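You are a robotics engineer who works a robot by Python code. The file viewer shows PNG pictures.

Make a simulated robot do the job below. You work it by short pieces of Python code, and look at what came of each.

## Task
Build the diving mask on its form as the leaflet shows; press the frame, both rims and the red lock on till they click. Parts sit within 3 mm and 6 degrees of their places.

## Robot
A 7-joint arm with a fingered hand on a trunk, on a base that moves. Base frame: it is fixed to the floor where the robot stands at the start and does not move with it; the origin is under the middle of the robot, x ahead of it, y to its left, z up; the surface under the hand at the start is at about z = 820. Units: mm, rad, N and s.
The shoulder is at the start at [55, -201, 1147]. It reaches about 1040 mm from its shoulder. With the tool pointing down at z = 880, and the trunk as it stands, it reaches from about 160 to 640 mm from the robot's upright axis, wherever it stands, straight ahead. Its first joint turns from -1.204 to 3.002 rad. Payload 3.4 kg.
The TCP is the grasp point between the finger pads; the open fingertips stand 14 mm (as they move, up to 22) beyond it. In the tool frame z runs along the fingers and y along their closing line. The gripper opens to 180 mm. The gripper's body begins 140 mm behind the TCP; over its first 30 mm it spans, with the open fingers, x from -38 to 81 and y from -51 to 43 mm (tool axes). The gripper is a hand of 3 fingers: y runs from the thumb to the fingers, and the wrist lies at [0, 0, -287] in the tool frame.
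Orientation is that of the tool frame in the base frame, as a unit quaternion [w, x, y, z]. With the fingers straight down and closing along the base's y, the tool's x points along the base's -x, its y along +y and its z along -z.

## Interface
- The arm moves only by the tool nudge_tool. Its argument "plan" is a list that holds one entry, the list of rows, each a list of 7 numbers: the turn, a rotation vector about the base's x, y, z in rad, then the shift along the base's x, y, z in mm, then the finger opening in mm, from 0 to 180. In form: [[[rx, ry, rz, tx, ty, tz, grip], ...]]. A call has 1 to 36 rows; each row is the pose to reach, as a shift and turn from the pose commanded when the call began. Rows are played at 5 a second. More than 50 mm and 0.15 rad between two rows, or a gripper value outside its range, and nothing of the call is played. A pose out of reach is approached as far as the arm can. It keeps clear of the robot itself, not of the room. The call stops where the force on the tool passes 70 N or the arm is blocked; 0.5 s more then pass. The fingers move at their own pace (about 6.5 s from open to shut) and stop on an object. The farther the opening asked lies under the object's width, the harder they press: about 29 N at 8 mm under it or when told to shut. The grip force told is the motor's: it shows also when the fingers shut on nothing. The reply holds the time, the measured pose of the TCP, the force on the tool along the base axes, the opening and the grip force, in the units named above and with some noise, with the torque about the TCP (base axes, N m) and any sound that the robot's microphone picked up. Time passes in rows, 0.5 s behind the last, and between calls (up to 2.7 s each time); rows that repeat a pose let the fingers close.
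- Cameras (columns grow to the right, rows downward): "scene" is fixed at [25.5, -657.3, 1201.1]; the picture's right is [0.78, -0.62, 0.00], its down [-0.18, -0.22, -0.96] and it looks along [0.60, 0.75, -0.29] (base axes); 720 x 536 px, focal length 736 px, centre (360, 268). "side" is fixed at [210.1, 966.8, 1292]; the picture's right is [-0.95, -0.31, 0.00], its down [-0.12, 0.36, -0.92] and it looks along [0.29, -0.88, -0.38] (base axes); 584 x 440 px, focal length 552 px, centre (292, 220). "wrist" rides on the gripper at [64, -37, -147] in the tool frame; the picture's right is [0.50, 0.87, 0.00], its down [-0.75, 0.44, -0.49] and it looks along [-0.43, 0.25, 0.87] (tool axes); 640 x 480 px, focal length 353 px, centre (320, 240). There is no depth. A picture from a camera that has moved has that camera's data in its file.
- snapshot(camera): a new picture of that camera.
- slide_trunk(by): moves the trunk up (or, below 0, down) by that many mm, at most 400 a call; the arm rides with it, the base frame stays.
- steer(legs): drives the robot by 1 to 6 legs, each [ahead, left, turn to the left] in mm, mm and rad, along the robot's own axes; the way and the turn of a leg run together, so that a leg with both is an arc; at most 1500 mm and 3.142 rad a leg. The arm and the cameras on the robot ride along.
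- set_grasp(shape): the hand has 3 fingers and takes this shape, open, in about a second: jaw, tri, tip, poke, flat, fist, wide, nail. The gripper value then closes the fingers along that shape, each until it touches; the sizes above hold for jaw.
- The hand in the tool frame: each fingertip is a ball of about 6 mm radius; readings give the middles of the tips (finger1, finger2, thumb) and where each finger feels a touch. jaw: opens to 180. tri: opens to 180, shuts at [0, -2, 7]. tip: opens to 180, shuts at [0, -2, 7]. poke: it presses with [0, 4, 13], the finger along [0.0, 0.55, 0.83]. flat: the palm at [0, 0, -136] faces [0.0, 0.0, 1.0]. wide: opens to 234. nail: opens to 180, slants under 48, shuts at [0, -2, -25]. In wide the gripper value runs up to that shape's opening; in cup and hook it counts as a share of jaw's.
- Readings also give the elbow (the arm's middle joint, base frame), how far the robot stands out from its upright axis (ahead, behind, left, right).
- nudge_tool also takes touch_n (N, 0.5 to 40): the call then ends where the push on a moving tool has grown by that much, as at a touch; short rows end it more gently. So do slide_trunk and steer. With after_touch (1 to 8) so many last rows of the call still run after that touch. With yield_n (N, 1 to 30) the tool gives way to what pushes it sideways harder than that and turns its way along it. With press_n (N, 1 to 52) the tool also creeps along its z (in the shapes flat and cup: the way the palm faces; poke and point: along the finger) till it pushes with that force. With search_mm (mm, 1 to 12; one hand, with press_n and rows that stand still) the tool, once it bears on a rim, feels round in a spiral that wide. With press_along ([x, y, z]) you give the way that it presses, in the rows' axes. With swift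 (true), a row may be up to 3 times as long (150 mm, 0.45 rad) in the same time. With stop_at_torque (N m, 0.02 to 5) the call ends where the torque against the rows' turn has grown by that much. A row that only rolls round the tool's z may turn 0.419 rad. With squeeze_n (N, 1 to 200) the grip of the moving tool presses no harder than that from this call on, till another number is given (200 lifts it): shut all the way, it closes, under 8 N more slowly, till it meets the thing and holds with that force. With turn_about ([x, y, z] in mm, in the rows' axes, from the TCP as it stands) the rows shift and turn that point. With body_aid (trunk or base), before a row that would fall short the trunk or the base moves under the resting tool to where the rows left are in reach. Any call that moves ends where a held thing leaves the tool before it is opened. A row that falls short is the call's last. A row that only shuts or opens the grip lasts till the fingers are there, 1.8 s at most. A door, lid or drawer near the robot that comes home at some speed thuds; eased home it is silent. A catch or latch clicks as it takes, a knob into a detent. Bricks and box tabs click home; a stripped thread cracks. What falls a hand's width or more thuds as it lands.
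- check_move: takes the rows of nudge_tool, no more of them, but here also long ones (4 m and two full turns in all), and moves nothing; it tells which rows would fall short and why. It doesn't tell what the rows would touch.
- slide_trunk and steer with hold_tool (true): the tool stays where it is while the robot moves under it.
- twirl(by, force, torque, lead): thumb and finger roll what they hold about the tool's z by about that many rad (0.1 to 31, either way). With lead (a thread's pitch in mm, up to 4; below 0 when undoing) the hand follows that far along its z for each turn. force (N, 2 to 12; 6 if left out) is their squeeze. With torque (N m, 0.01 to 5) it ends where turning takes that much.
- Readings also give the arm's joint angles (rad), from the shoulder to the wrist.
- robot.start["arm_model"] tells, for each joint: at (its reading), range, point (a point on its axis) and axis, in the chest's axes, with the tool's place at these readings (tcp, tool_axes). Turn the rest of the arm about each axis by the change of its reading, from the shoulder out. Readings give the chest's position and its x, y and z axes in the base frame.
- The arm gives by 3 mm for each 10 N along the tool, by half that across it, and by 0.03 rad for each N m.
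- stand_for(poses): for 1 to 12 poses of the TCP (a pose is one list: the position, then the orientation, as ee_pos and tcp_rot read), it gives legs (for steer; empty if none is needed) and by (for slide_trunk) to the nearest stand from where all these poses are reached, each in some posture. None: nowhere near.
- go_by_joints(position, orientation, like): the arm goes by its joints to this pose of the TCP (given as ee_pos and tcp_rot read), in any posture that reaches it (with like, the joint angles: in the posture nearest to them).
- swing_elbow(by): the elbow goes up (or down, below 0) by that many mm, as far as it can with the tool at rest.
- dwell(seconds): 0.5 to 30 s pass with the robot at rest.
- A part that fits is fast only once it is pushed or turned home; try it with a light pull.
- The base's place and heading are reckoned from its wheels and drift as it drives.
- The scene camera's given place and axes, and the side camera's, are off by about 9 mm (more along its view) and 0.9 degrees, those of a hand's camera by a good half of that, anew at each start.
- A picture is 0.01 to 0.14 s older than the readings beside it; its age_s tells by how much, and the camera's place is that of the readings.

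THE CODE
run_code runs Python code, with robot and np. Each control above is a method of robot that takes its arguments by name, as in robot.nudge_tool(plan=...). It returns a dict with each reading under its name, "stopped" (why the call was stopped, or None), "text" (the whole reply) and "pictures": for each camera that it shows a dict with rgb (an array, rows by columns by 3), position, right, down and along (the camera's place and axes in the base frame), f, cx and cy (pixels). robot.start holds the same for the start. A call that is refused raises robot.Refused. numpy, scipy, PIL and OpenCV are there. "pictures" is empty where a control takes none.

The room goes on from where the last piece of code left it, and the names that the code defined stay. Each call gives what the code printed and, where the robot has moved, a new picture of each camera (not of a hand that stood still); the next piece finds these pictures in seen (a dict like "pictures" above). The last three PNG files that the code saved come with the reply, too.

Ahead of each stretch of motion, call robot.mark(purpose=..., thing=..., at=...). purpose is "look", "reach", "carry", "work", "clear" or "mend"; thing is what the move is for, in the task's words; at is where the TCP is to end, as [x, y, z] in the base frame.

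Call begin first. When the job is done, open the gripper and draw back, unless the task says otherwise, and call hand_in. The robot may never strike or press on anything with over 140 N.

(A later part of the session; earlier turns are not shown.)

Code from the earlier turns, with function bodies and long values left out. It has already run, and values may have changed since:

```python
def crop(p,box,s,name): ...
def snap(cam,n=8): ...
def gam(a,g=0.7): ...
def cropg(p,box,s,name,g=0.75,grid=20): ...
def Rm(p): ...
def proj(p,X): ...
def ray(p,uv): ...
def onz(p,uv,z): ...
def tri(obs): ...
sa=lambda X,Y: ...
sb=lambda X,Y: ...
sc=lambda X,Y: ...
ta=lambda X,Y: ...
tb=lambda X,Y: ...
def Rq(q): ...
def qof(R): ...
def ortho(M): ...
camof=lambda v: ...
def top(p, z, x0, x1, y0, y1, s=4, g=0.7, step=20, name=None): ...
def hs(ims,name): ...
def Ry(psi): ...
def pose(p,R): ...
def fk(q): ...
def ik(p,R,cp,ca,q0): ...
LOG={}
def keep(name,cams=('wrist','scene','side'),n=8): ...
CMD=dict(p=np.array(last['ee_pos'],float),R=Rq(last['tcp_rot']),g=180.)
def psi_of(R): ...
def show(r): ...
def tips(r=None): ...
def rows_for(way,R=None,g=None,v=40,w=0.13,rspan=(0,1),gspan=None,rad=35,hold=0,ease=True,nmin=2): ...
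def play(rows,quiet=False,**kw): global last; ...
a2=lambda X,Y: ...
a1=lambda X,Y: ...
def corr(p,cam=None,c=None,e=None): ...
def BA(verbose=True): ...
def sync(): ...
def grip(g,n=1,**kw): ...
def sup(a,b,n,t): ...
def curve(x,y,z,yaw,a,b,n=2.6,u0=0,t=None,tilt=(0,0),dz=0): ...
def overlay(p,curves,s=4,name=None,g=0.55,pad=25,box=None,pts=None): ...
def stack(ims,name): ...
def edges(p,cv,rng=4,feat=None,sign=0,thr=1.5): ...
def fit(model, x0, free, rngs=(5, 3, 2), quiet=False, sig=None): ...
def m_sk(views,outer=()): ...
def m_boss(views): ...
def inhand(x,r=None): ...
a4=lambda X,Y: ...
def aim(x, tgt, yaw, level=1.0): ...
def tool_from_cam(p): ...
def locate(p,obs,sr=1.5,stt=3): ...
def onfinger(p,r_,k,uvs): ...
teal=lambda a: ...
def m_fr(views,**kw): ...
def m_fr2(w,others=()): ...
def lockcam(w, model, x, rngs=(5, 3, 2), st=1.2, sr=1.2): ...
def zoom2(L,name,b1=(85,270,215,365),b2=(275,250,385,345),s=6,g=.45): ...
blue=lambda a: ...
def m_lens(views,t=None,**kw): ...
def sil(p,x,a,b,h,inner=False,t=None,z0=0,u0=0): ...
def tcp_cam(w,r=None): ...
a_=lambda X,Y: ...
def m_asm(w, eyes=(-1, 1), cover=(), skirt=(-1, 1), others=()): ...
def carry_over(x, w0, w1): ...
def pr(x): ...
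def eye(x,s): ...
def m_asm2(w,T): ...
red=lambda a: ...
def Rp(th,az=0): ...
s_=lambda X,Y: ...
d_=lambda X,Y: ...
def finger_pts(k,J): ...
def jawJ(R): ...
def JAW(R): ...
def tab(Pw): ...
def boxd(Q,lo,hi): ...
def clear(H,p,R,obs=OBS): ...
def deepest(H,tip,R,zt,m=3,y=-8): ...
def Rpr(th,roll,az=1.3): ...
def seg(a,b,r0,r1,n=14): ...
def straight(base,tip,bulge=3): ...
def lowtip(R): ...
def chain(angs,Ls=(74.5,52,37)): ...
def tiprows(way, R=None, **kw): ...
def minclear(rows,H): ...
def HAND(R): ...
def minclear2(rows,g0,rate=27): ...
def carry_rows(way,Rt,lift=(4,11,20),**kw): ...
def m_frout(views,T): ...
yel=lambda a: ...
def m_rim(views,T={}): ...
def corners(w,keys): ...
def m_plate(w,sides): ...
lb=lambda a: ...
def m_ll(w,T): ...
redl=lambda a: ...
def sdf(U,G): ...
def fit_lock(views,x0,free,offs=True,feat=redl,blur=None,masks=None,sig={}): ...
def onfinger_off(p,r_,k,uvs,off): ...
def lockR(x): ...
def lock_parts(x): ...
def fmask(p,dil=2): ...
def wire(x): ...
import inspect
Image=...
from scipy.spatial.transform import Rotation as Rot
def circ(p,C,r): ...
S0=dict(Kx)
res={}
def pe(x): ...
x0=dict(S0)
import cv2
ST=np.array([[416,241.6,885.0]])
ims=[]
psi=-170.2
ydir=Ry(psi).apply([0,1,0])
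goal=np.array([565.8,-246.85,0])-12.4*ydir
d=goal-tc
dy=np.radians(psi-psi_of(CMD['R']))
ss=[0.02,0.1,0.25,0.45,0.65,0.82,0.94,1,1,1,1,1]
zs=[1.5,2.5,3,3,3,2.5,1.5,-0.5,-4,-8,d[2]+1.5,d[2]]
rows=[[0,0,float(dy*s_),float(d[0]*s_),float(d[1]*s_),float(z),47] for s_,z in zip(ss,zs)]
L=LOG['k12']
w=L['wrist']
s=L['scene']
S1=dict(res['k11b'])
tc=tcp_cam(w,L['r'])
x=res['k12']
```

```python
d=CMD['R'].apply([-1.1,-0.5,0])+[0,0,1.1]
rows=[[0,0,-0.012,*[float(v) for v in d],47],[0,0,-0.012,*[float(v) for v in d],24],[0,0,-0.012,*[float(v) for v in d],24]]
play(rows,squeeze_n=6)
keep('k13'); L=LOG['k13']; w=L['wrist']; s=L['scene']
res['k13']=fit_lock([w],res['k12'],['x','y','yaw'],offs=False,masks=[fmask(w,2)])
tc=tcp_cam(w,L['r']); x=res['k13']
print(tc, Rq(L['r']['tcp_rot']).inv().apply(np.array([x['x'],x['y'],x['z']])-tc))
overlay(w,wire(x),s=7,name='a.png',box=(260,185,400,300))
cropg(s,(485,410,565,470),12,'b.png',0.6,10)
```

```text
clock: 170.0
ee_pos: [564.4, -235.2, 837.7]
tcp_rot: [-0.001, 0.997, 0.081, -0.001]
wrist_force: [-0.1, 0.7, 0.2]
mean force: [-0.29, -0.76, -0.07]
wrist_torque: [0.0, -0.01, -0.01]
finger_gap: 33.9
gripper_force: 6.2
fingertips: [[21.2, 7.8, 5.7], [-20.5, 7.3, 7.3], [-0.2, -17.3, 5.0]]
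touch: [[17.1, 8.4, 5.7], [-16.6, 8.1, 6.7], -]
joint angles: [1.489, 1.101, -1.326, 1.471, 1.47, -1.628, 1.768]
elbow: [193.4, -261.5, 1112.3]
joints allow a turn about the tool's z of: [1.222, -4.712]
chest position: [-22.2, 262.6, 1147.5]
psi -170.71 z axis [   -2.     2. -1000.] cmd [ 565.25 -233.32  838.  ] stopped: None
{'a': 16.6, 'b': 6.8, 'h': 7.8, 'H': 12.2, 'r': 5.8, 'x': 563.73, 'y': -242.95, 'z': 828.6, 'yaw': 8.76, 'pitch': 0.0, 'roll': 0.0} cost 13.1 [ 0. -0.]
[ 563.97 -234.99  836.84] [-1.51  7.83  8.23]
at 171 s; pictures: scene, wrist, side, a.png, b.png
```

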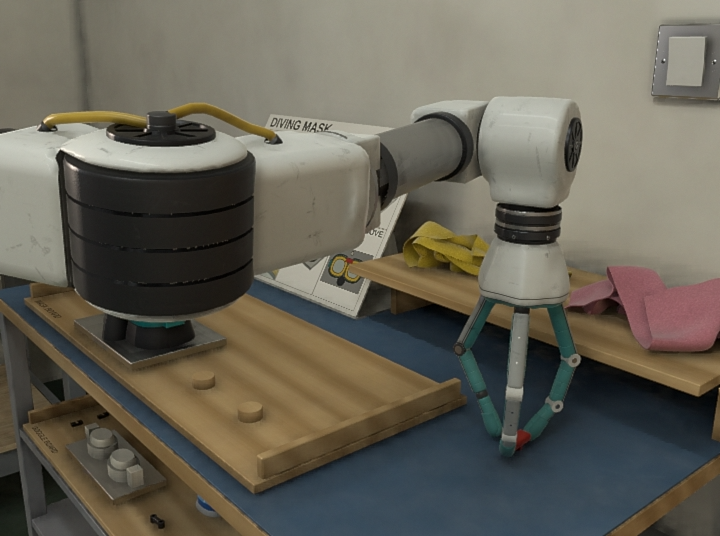

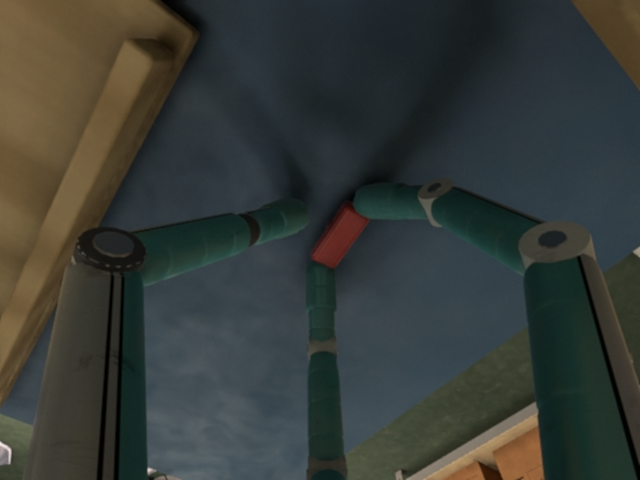

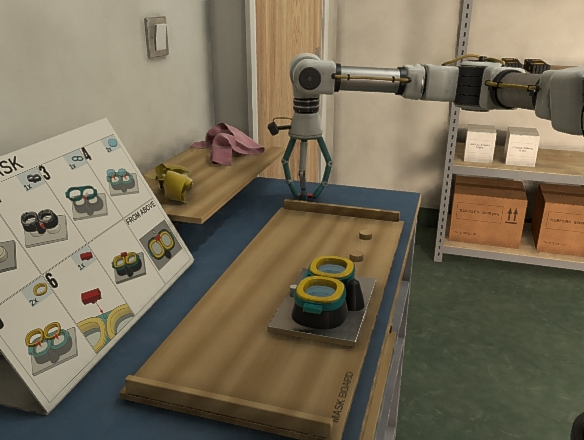

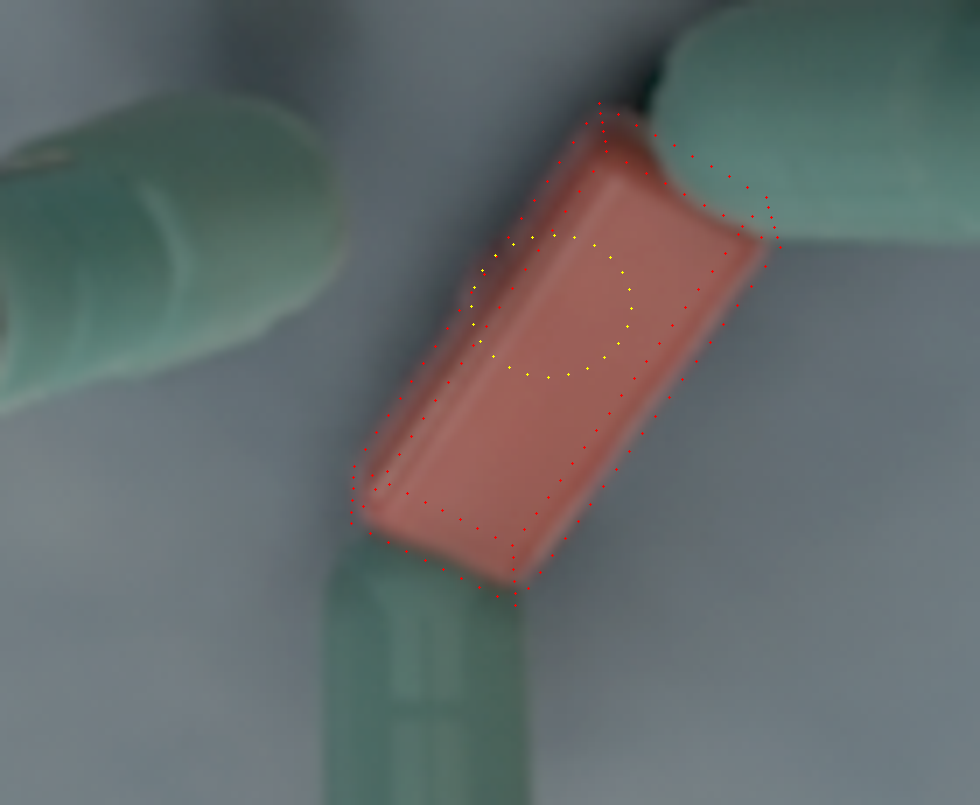

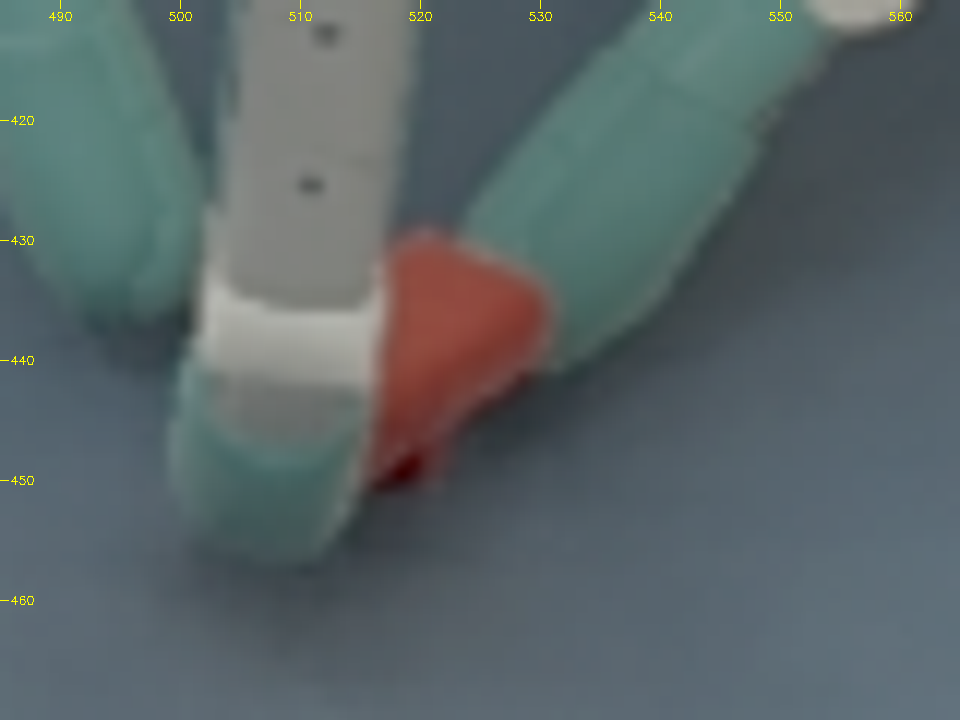

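```python
robot.mark(purpose='carry',thing='red lock',at=[408.0,241.5,901.0])
play([[0,0,0,0,0,z,24] for z in (2,6,12,20)])
keep('k14'); L=LOG['k14']; w=L['wrist']; s=L['scene']
tc=tcp_cam(w,L['r'])
x0=dict(res['k13']); x0.update(z=tc[2]-7.8,a=16.8)
res['k14']=fit_lock([w,s],x0,['x','y','z','yaw','roll','pitch'],offs=False,masks=[fmask(w,2),fmask(s,1)])
x=res['k14']
print(tc, Rq(L['r']['tcp_rot']).inv().apply(np.array([x['x'],x['y'],x['z']])-tc))
cropg(LOG['k13']['wrist'],(295,185,385,285),7,'t1.png',0.6,10); cropg(w,(295,185,385,285),7,'t2.png',0.6,10)
Image.fromarray(np.hstack([np.array(Image.open(n).convert('RGB')) for n in ('t1.png','t2.png')])).save('a.png')
import os; os.remove('t1.png'); os.remove('t2.png')
cropg(s,(485,395,565,465),12,'b.png',0.6,10)
```

```text
clock: 172.3
ee_pos: [563.9, -233.9, 857.6]
tcp_rot: [-0.001, 0.997, 0.081, -0.001]
wrist_force: [-0.7, 0.4, 0.4]
wrist_torque: [-0.04, -0.03, 0.03]
finger_gap: 33.9
gripper_force: 6.4
fingertips: [[21.2, 7.8, 5.7], [-20.5, 7.3, 7.3], [-0.2, -17.3, 5.0]]
touch: [[17.3, 8.0, 5.9], [-17.4, 7.4, 8.4], -]
joint angles: [1.515, 1.1, -1.311, 1.473, 1.478, -1.669, 1.768]
elbow: [193.4, -262.5, 1116.0]
joints allow a turn about the tool's z of: [1.222, -4.712]
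chest position: [-22.2, 262.6, 1147.5]
psi -170.71 z axis [   -2.     2. -1000.] cmd [ 565.25 -233.32  858.  ] stopped: None
{'a': 16.8, 'b': 6.8, 'h': 7.8, 'H': 12.2, 'r': 5.8, 'x': 563.57, 'y': -242.27, 'z': 849.96, 'yaw': 10.02, 'pitch': -4.26, 'roll': -2.38} cost 52.4 [-0. -0.  0. -0.]
[ 563.67 -234.43  857.24] [-1.35  7.74  7.27]
at 173 s; pictures: scene, wrist, side, a.png, b.png
```

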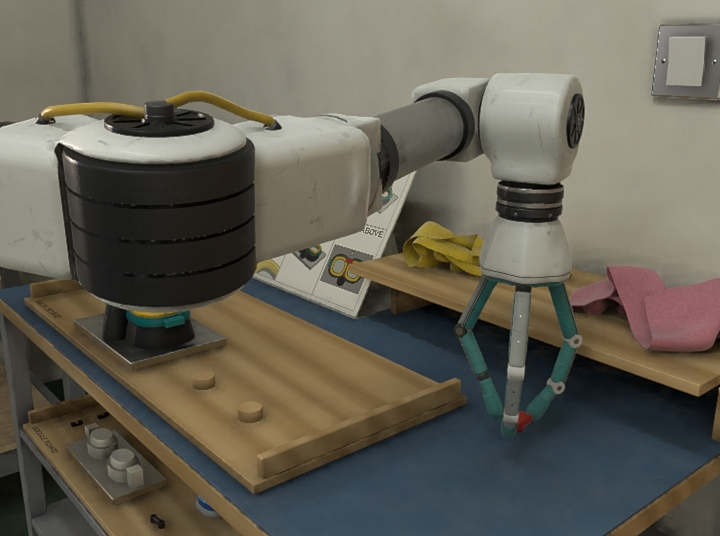

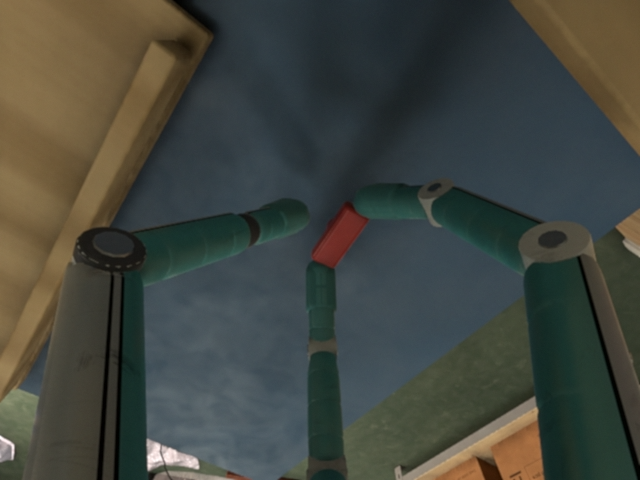

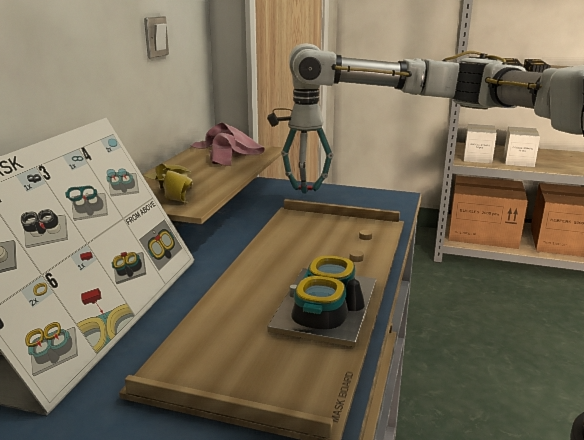

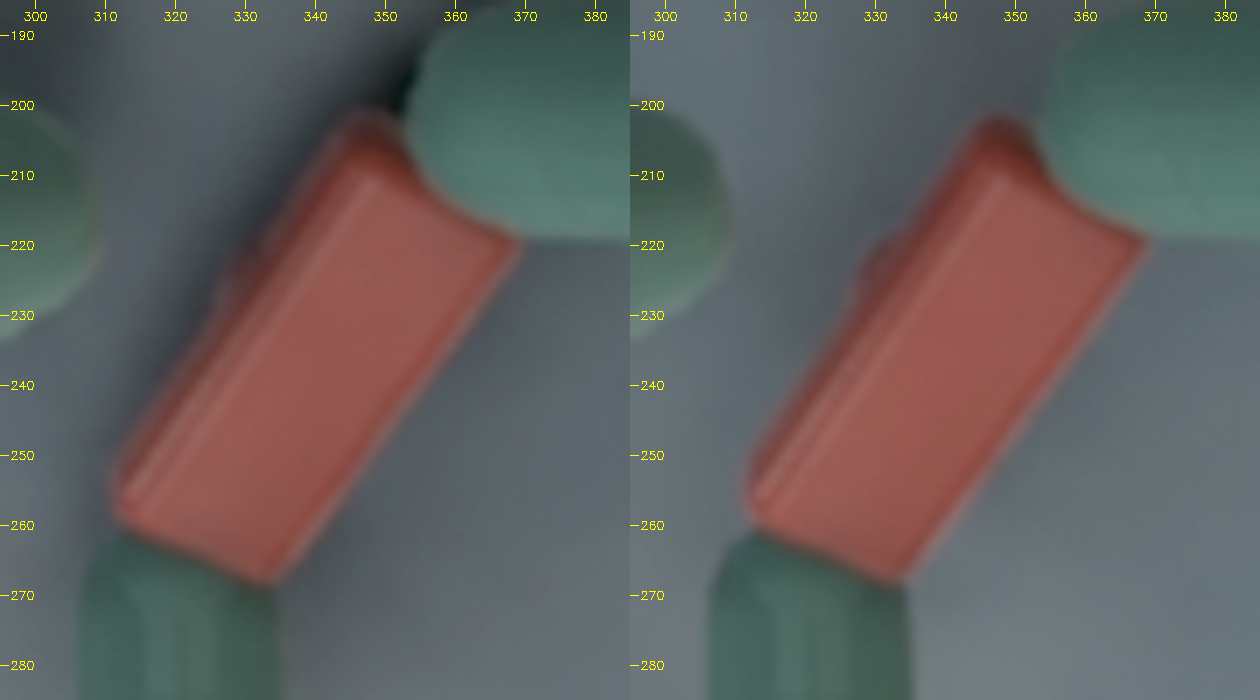

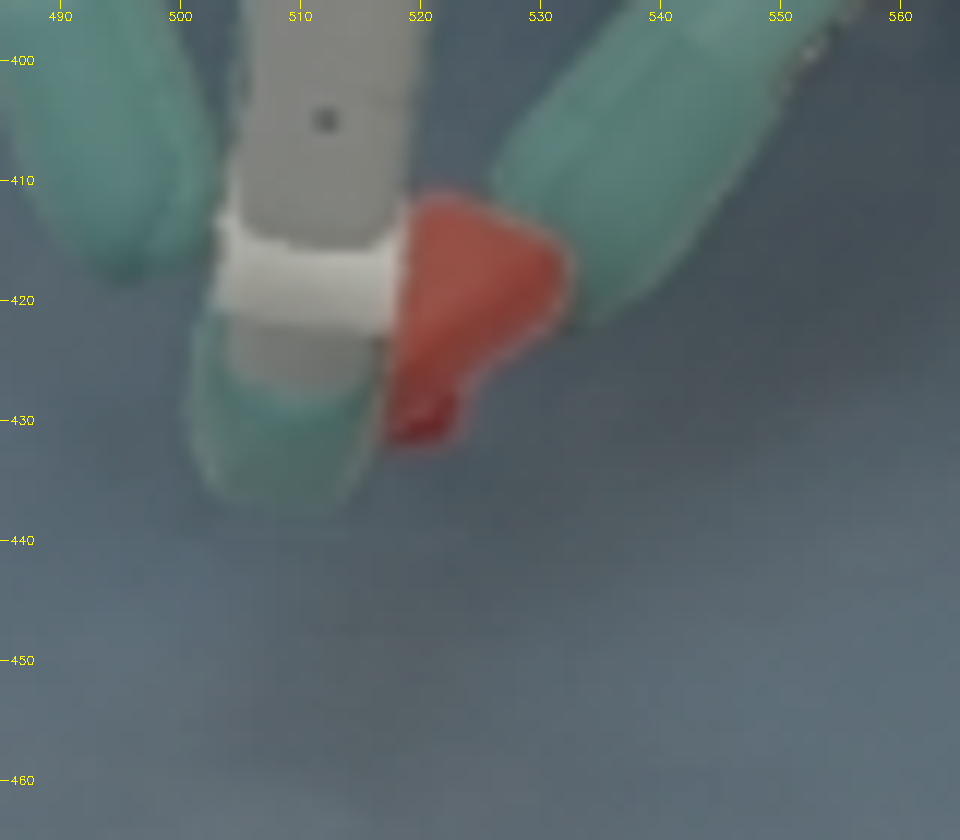

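```python
p0=CMD['p'].copy()
tgt=np.array([409.0,242.4,924.0])
rows=rows_for([p0+[-5,20,45],np.array([425,190,932.]),tgt],R=Ry(-88.6),g=24,v=36,w=0.12,rad=25,rspan=(0.1,0.9))
for r_ in rows: r_[6]=24
print(len(rows)); print(np.round(np.array(rows)[:,2:6],2))
ck=robot.check_move(plan=[rows])['text']; print(ck)
if 'every row' in ck:
    play(rows)
    keep('k15'); L=LOG['k15']; w=L['wrist']
    print(tcp_cam(w,L['r']), proj(corr(w),ST))
    cropg(w,(270,150,400,285),7,'a.png',0.6,10)
    cropg(L['side'],(275,225,365,315),10,'b.png',0.6,10)
```

```text
17
[[   0.     -1.13    4.51   10.16]
 [   0.     -4.08   15.8    32.33]
 [   0.06  -13.35   44.91   46.79]
 [   0.18  -24.43   77.93   49.17]
 [   0.3   -35.5   110.95   51.54]
 [   0.42  -46.57  143.97   53.91]
 [   0.54  -57.65  177.     56.29]
 [   0.66  -68.72  210.02   58.66]
 [   0.78  -79.8   243.04   61.04]
 [   0.9   -90.87  276.06   63.41]
 [   1.02 -101.94  309.08   65.79]
 [   1.13 -113.02  342.11   68.16]
 [   1.25 -124.09  375.13   70.53]
 [   1.37 -135.15  408.17   72.73]
 [   1.44 -145.75  441.36   71.17]
 [   1.44 -153.03  465.15   67.61]
 [   1.44 -156.25  475.72   66.  ]]
every row is in reach
fingertips at the last pose, as now bent (base frame): [[416.0, 263.0, 919.0], [417.0, 221.0, 918.0], [391.0, 241.0, 920.0]]
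clock: 179.0
ee_pos: [407.4, 240.6, 924.1]
tcp_rot: [0.003, 0.699, 0.715, 0.0]
wrist_force: [-0.5, 0.2, 0.0]
wrist_torque: [0.05, -0.02, 0.0]
finger_gap: 33.9
gripper_force: 5.9
fingertips: [[21.2, 7.8, 5.7], [-20.5, 7.3, 7.3], [-0.2, -17.3, 5.0]]
touch: [[16.3, 7.7, 7.1], [-16.6, 7.7, 6.7], -]
joint angles: [1.689, 0.567, -1.372, 2.218, 1.686, -1.738, 1.639]
elbow: [336.9, -111.2, 1154.4]
joints allow a turn about the tool's z of: [1.396, -4.538]
chest position: [-22.0, 264.7, 1148.0]
psi -88.70 z axis [    4.    -4. -1000.] cmd [409.  242.4 924. ] stopped: None
[406.43 238.64 924.88] [[343.41 204.7 ]]
at 180 s; pictures: scene, wrist, side, a.png, b.png
```

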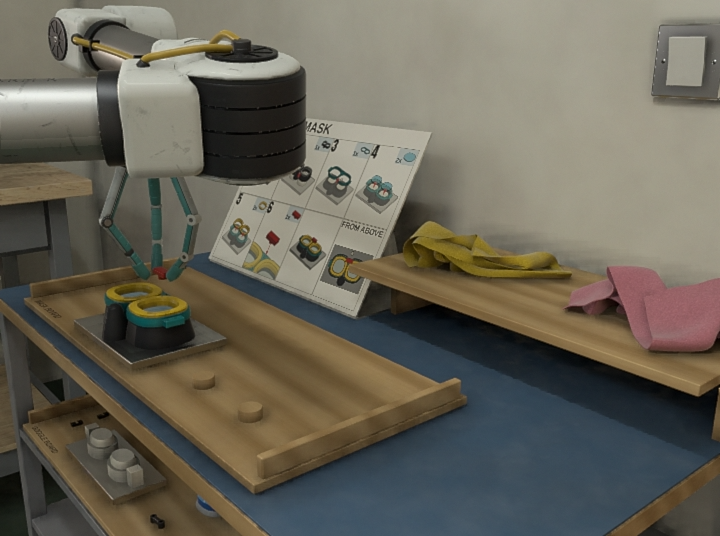

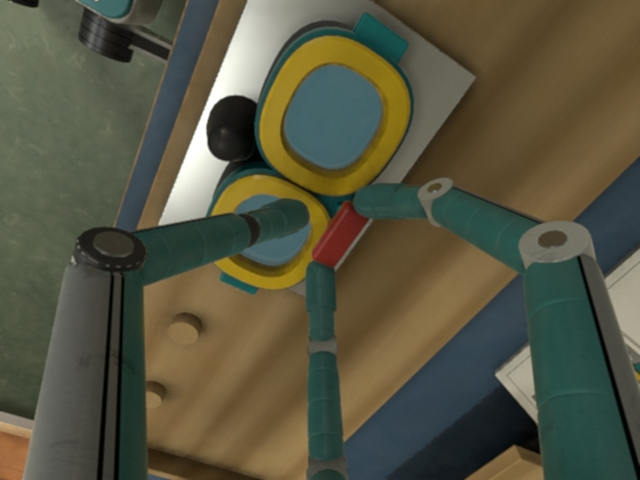

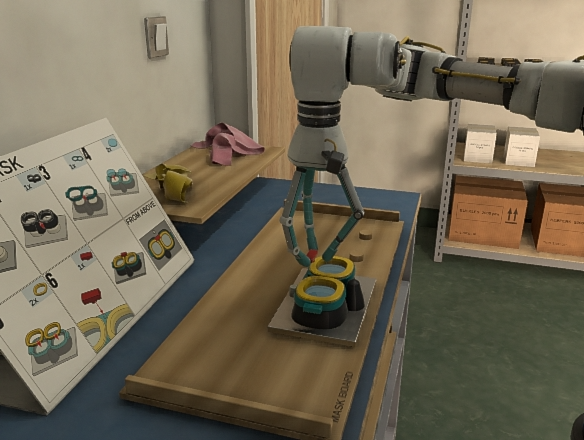

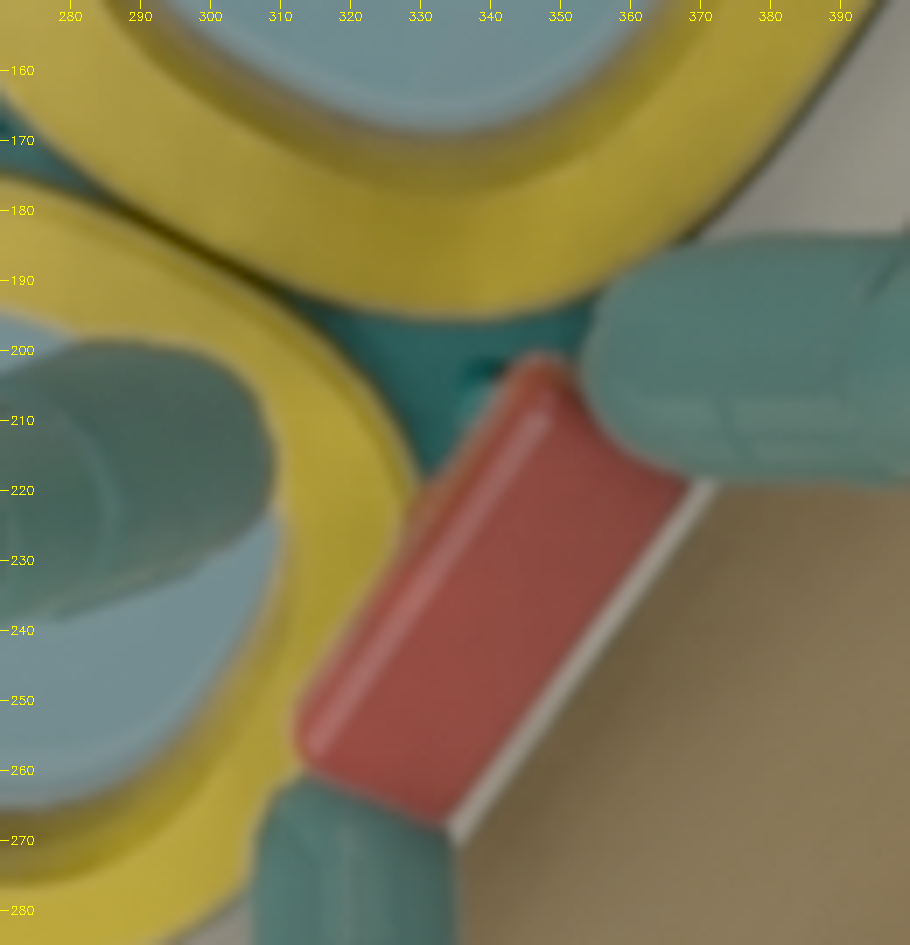

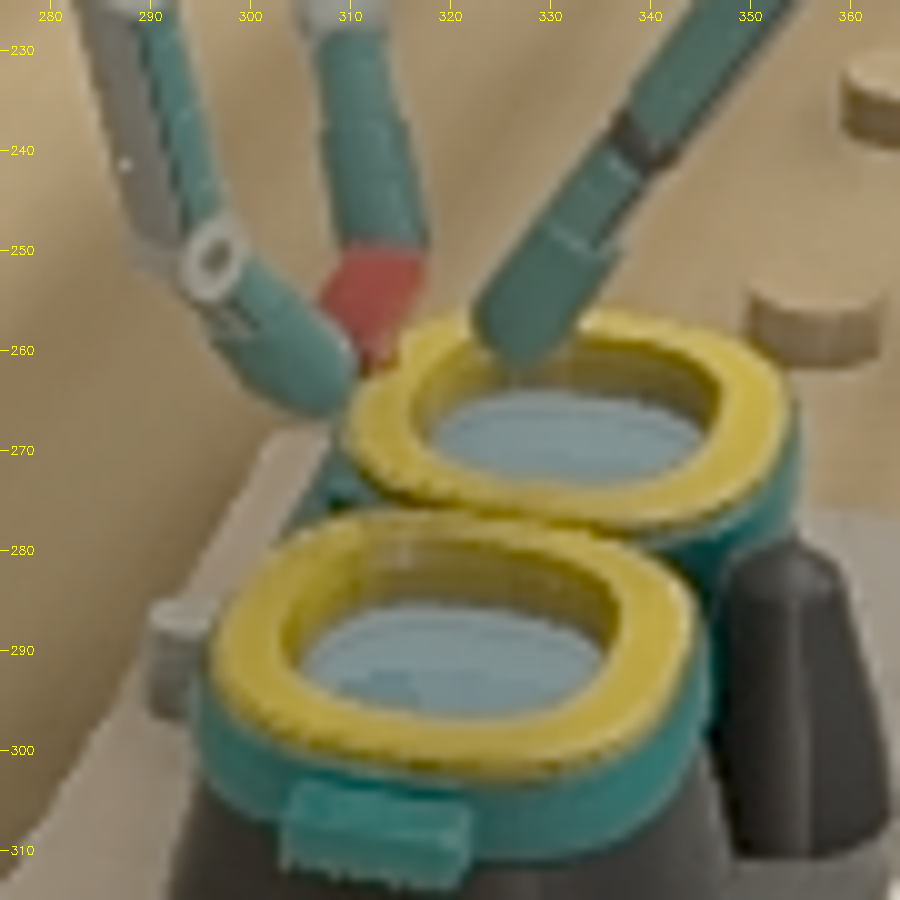

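```python
from scipy.spatial import ConvexHull
from scipy.optimize import least_squares
from scipy.ndimage import map_coordinates, gaussian_filter
_d=np.array([[np.cos(a)*np.cos(e),np.sin(a)*np.cos(e),np.sin(e)] for a in np.radians([0,22,45,68,90]) for e in np.radians([0,22,45,68,90])])
def parts2(x):
    R=lockR(x); c=np.array([x['x'],x['y'],x['z']]); rr=x['rho']
    e=np.array([x['a']-rr,x['b']-rr,x['h']/2-rr])
    box=np.vstack([(e+rr*_d)*[i,j,k] for i in (-1,1) for j in (-1,1) for k in (-1,1)])
    t=np.radians(np.arange(0,360,10))
    cyl=np.vstack([np.c_[x['r']*np.cos(t),x['r']*np.sin(t),np.full(len(t),z)] for z in (0,x['h']/2-x['H'])])
    return [c+R.apply(box),c+R.apply(cyl)]
def sdist(U,P):
    eq=ConvexHull(U).equations
    return (P@eq[:,:2].T+eq[:,2]).max(1)
def contour_pts(w,x,pad=8):
    U=proj(corr(w),np.vstack(parts2(x))); lo=np.floor(U.min(0)-pad).astype(int); hi=np.ceil(U.max(0)+pad).astype(int)
    a=w['rgb'].astype(float); f=a[...,0]-0.5*(a[...,1]+a[...,2])
    sub=f[lo[1]:hi[1],lo[0]:hi[0]]; up=cv2.resize(sub,None,fx=4,fy=4,interpolation=cv2.INTER_CUBIC)
    cs,_=cv2.findContours((up>12).astype(np.uint8),cv2.RETR_EXTERNAL,cv2.CHAIN_APPROX_NONE)
    P=(max(cs,key=len)[::3,0]+0.5)/4-0.5+lo
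    g=gaussian_filter(f,1.0); gy,gx=np.gradient(g); out=[]
    green=cv2.dilate(((a[...,1]>a[...,0]*1.35)&(a[...,1]>a[...,2]*1.0)).astype(np.uint8),np.ones((9,9),np.uint8))
    for p in P:
        if green[int(round(p[1])),int(round(p[0]))]: continue
        n=np.array([map_coordinates(q,[[p[1]],[p[0]]],order=1)[0] for q in (gx,gy)]); n/=np.linalg.norm(n)
        ts=np.arange(-3,3.01,0.1); pr=map_coordinates(f,[p[1]+ts*n[1],p[0]+ts*n[0]],order=1)
        mid=(pr[:8].mean()+pr[-12:-4].mean())/2; i=np.argmax(pr>mid)
        out.append(p+ts[i]*n)
    return np.array(out)
PIX=0.5
views={'k12':dict(res['k12']),'k11':dict(res['k11']),'k7':dict(res['k7']),'k10':dict(res['k10']),'k14':dict(res['k14'])}
SH=dict(a=16.7,b=6.8,h=7.8,H=12.2,r=5.9,rho=2.0)
views['k7'].update(roll=-90); views['k14'].update(pitch=0,roll=0)
for v in views.values(): v.update(SH)
PT={k:contour_pts(LOG[k]['wrist'],v)+PIX for k,v in views.items()}
WC={k:corr(LOG[k]['wrist']) for k in views}
print({k:len(p) for k,p in PT.items()})
fr={'k12':['x','y','yaw'],'k11':['x','y','yaw'],'k7':['x','y','yaw'],'k10':['x','y','yaw','roll'],'k14':['x','y','yaw','roll']}
sk=list(SH)
def unpack(q):
    sh=dict(zip(sk,q[:6])); i=6; o={}
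    for k in views:
        x=dict(views[k]); x.update(sh)
        for n in fr[k]: x[n]=q[i]; i+=1
        o[k]=x
    return o
def rs(q):
    o=unpack(q); r=[]
    for k,x in o.items():
        r.append(np.min([sdist(proj(WC[k],p),PT[k]) for p in parts2(x)],0))
    return np.concatenate(r)
q0=np.array([SH[k] for k in sk]+[views[k][n] for k in views for n in fr[k]],float)
sol=least_squares(lambda dq: rs(q0+dq),np.zeros(len(q0)),loss='soft_l1',f_scale=0.4)
O=unpack(q0+sol.x); print('rms',np.sqrt(np.mean(sol.fun**2)))
for k,x in O.items(): print(k,{n:round(float(v),2) for n,v in x.items()})
def sil(w,x):
    out=[]
    for p in parts2(x):
        U=proj(corr(w),p); h=ConvexHull(U).vertices; P=p[np.r_[h,h[0]]]
        out.append(np.vstack([np.linspace(P[i],P[i+1],max(2,int(np.linalg.norm(P[i+1]-P[i])*1.5))) for i in range(len(P)-1)]))
    return out
overlay(LOG['k14']['wrist'],sil(LOG['k14']['wrist'],O['k14']),s=9,name='a.png',box=(295,185,385,285))
overlay(LOG['k10']['wrist'],sil(LOG['k10']['wrist'],O['k10']),s=9,name='b.png',box=(275,165,365,265))
```

```text
{'k12': 175, 'k11': 151, 'k7': 100, 'k10': 152, 'k14': 142}
rms 0.24007146776166333
k12 {'a': 17.14, 'b': 7.07, 'h': 7.99, 'H': 12.26, 'r': 6.02, 'x': 566.27, 'y': -246.04, 'z': 828.6, 'yaw': 9.02, 'pitch': 0.0, 'roll': 0.0, 'rho': 2.87}
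k11 {'a': 17.14, 'b': 7.07, 'h': 7.99, 'H': 12.26, 'r': 6.02, 'x': 565.53, 'y': -246.59, 'z': 828.7, 'yaw': 9.21, 'pitch': 0.0, 'roll': 0.0, 'rho': 2.87}
k7 {'a': 17.14, 'b': 7.07, 'h': 7.99, 'H': 12.26, 'r': 6.02, 'x': 563.7, 'y': -226.33, 'z': 827.02, 'yaw': 6.35, 'pitch': 0.0, 'roll': -90.0, 'rho': 2.87}
k10 {'a': 17.14, 'b': 7.07, 'h': 7.99, 'H': 12.26, 'r': 6.02, 'x': 563.31, 'y': -233.14, 'z': 829.16, 'yaw': 6.56, 'pitch': 0.0, 'roll': -71.56, 'rho': 2.87}
k14 {'a': 17.14, 'b': 7.07, 'h': 7.99, 'H': 12.26, 'r': 6.02, 'x': 563.56, 'y': -242.25, 'z': 849.96, 'yaw': 8.89, 'pitch': 0.0, 'roll': 2.09, 'rho': 2.87}
at 180 s; pictures: a.png, b.png
```

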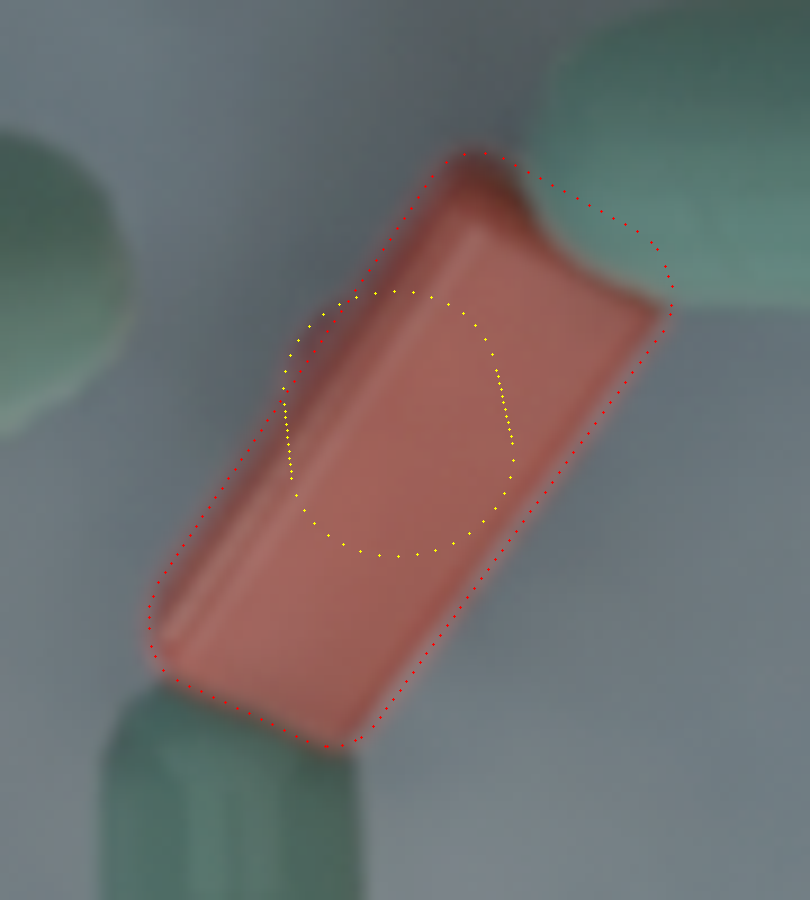

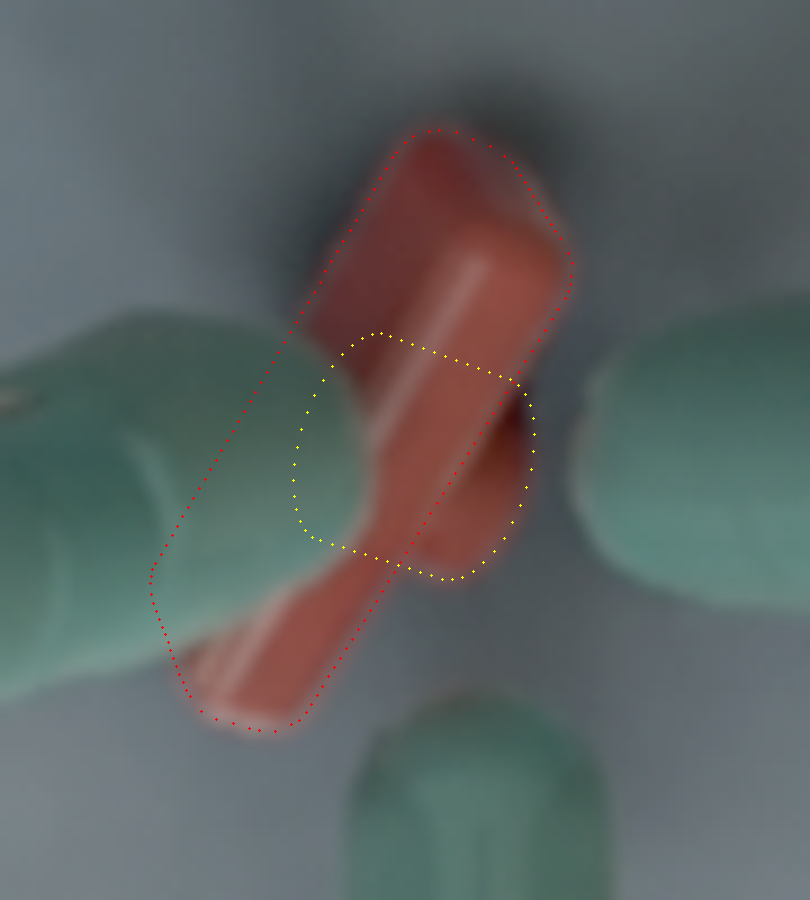

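```python
def camM(w):
    c=corr(w); return np.array(c['position'],float), np.array([c['right'],c['down'],c['along']],float).T
x=O['k14']; R=lockR(x); c=np.array([x['x'],x['y'],x['z']])
P0,M0=camM(LOG['k14']['wrist'])
SBc=M0.T@(c+R.apply([0,0,x['h']/2-x['H']])-P0); Cc=M0.T@(c-P0); Rc=M0.T@R.as_matrix()
def held(w):
    P,M=camM(w); y=dict(O['k14']); cc=P+M@Cc; e=Rot.from_matrix(M@Rc).as_euler('ZYX',degrees=True)
    y.update(x=cc[0],y=cc[1],z=cc[2],yaw=e[0],pitch=e[1],roll=e[2]); return y,P+M@SBc
w=LOG['k15']['wrist']; wc=corr(w)
y,sb=held(w); print({n:round(float(v),2) for n,v in y.items()},sb,proj(wc,sb[None]))
st=np.ravel(onz(wc,(340.7,209.2),886.5)); print('stud',st, 'offset',st-sb)
t=np.linspace(0,2*np.pi,30)
def ring(c,r): return c+r*np.c_[np.cos(t),np.sin(t),0*t]
overlay(w,sil(w,y)+[ring(st,3),ring(st-[0,0,4],3)],s=16,name='a.png',box=(312,185,372,240),g=0.5)
for k,uvt,uvb in [('q6',(357.6,291.3),None),('r9',(295.6,293.2),None),('l5',(260.4,151.8),None)]:
    print(k,np.ravel(onz(corr(LOG[k]['wrist']),uvt,886.5)))
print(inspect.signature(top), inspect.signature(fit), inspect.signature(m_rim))
```

```text
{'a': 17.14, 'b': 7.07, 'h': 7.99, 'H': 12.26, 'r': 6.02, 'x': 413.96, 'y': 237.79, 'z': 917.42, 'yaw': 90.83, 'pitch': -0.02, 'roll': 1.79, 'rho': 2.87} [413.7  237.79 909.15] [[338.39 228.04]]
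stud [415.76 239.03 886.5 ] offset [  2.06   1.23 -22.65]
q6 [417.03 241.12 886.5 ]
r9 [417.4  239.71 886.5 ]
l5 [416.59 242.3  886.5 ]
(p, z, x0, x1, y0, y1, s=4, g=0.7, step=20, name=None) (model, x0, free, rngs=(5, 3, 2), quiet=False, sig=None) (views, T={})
at 180 s; pictures: a.png
```

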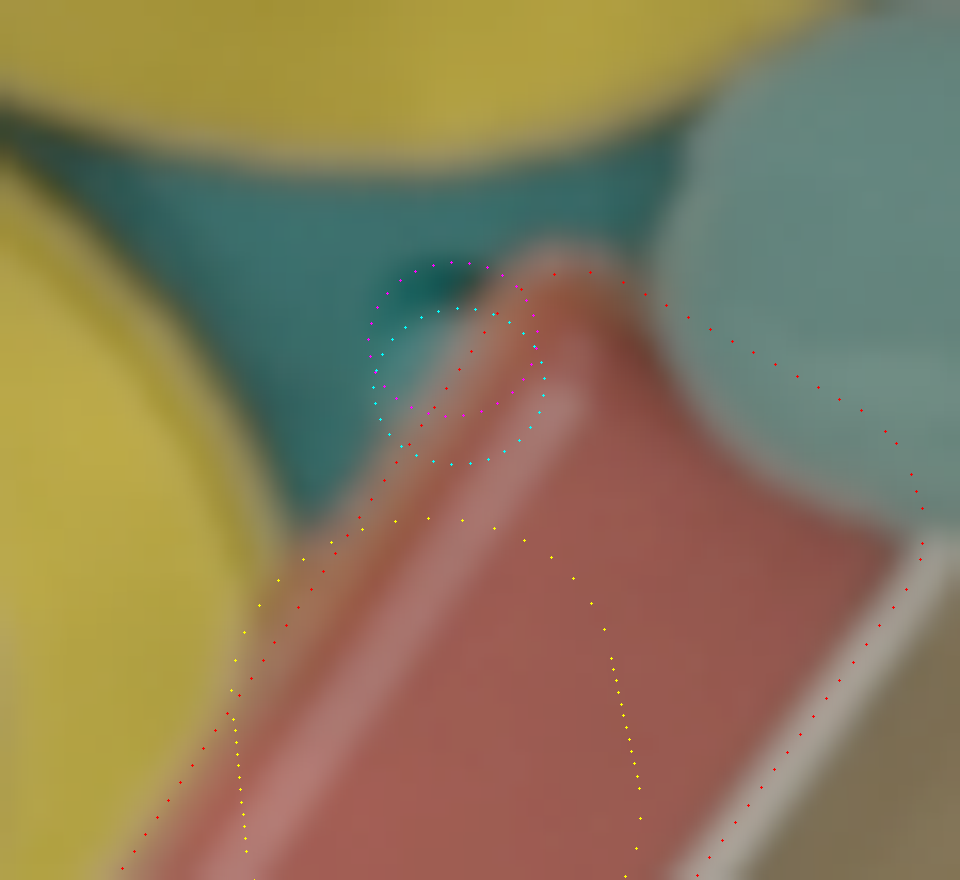

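```python
d=np.array([2.2,0.5,-19.5])
rows=[[0,float(0.015*s_),float(0.006*s_),*[float(v) for v in d*[min(1,s_*1.4),min(1,s_*1.4),s_]],24] for s_ in (0.15,0.42,0.7,0.9,1)]
play(rows)
keep('k16'); L=LOG['k16']; w=L['wrist']
def rect(w,z,x0=350,x1=440,y0=160,y1=320,s=4):
    X,Y=np.meshgrid(np.arange(x0,x1,1/s),np.arange(y0,y1,1/s))
    U=proj(corr(w),np.c_[X.ravel(),Y.ravel(),np.full(X.size,z)])-0.5
    return cv2.remap(w['rgb'].astype(np.float32),U[:,0].reshape(X.shape).astype(np.float32),U[:,1].reshape(X.shape).astype(np.float32),cv2.INTER_CUBIC)
def yel_edges(w):
    a=w['rgb'].astype(float); f=np.minimum(a[...,0],a[...,1])-a[...,2]
    up=cv2.resize(f,None,fx=3,fy=3,interpolation=cv2.INTER_CUBIC)
    thr=0.5*np.median(f[f>40])
    cs,_=cv2.findContours((up>thr).astype(np.uint8),cv2.RETR_EXTERNAL,cv2.CHAIN_APPROX_NONE)
    return np.vstack([(c[::3,0]+0.5)/3 for c in cs if len(c)>150])
y,sb=held(w); print({n:round(float(v),2) for n,v in y.items()},sb,tcp_cam(w,L['r']))
A=rect(LOG['k15']['wrist'],886.5); B_=rect(w,886.5); C_=rect(LOG['q6']['wrist'],886.5)
im=np.hstack([A,B_,C_]); Image.fromarray((255*(np.clip(im,0,255)/255)**0.7).astype(np.uint8)[::-1]).save('a.png')
cropg(L['side'],(275,235,365,315),10,'b.png',0.6,10)
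cropg(L['scene'],(110,255,210,335),10,'c.png',0.6,10)
```

```text
clock: 183.1
ee_pos: [408.8, 242.7, 904.8]
tcp_rot: [-0.001, 0.697, 0.717, -0.005]
wrist_force: [-0.6, -0.1, -0.7]
wrist_torque: [-0.01, 0.0, 0.02]
finger_gap: 33.9
gripper_force: 5.5
fingertips: [[21.2, 7.8, 5.7], [-20.5, 7.3, 7.3], [-0.2, -17.3, 5.0]]
touch: [[16.8, 8.2, 7.0], [-17.2, 7.3, 7.3], -]
joint angles: [1.658, 0.562, -1.395, 2.206, 1.651, -1.723, 1.62]
elbow: [334.8, -111.8, 1139.6]
joints allow a turn about the tool's z of: [1.396, -4.538]
chest position: [-21.9, 264.8, 1148.0]
psi -88.38 z axis [   -8.    -6. -1000.] cmd [411.2 242.9 904.5] stopped: None
{'a': 17.14, 'b': 7.07, 'h': 7.99, 'H': 12.26, 'r': 6.02, 'x': 417.61, 'y': 239.88, 'z': 897.67, 'yaw': 91.2, 'pitch': -0.04, 'roll': 2.53, 'rho': 2.87} [417.25 239.87 889.41] [410.16 240.39 905.35]
at 184 s; pictures: scene, wrist, side, a.png, b.png, c.png
```

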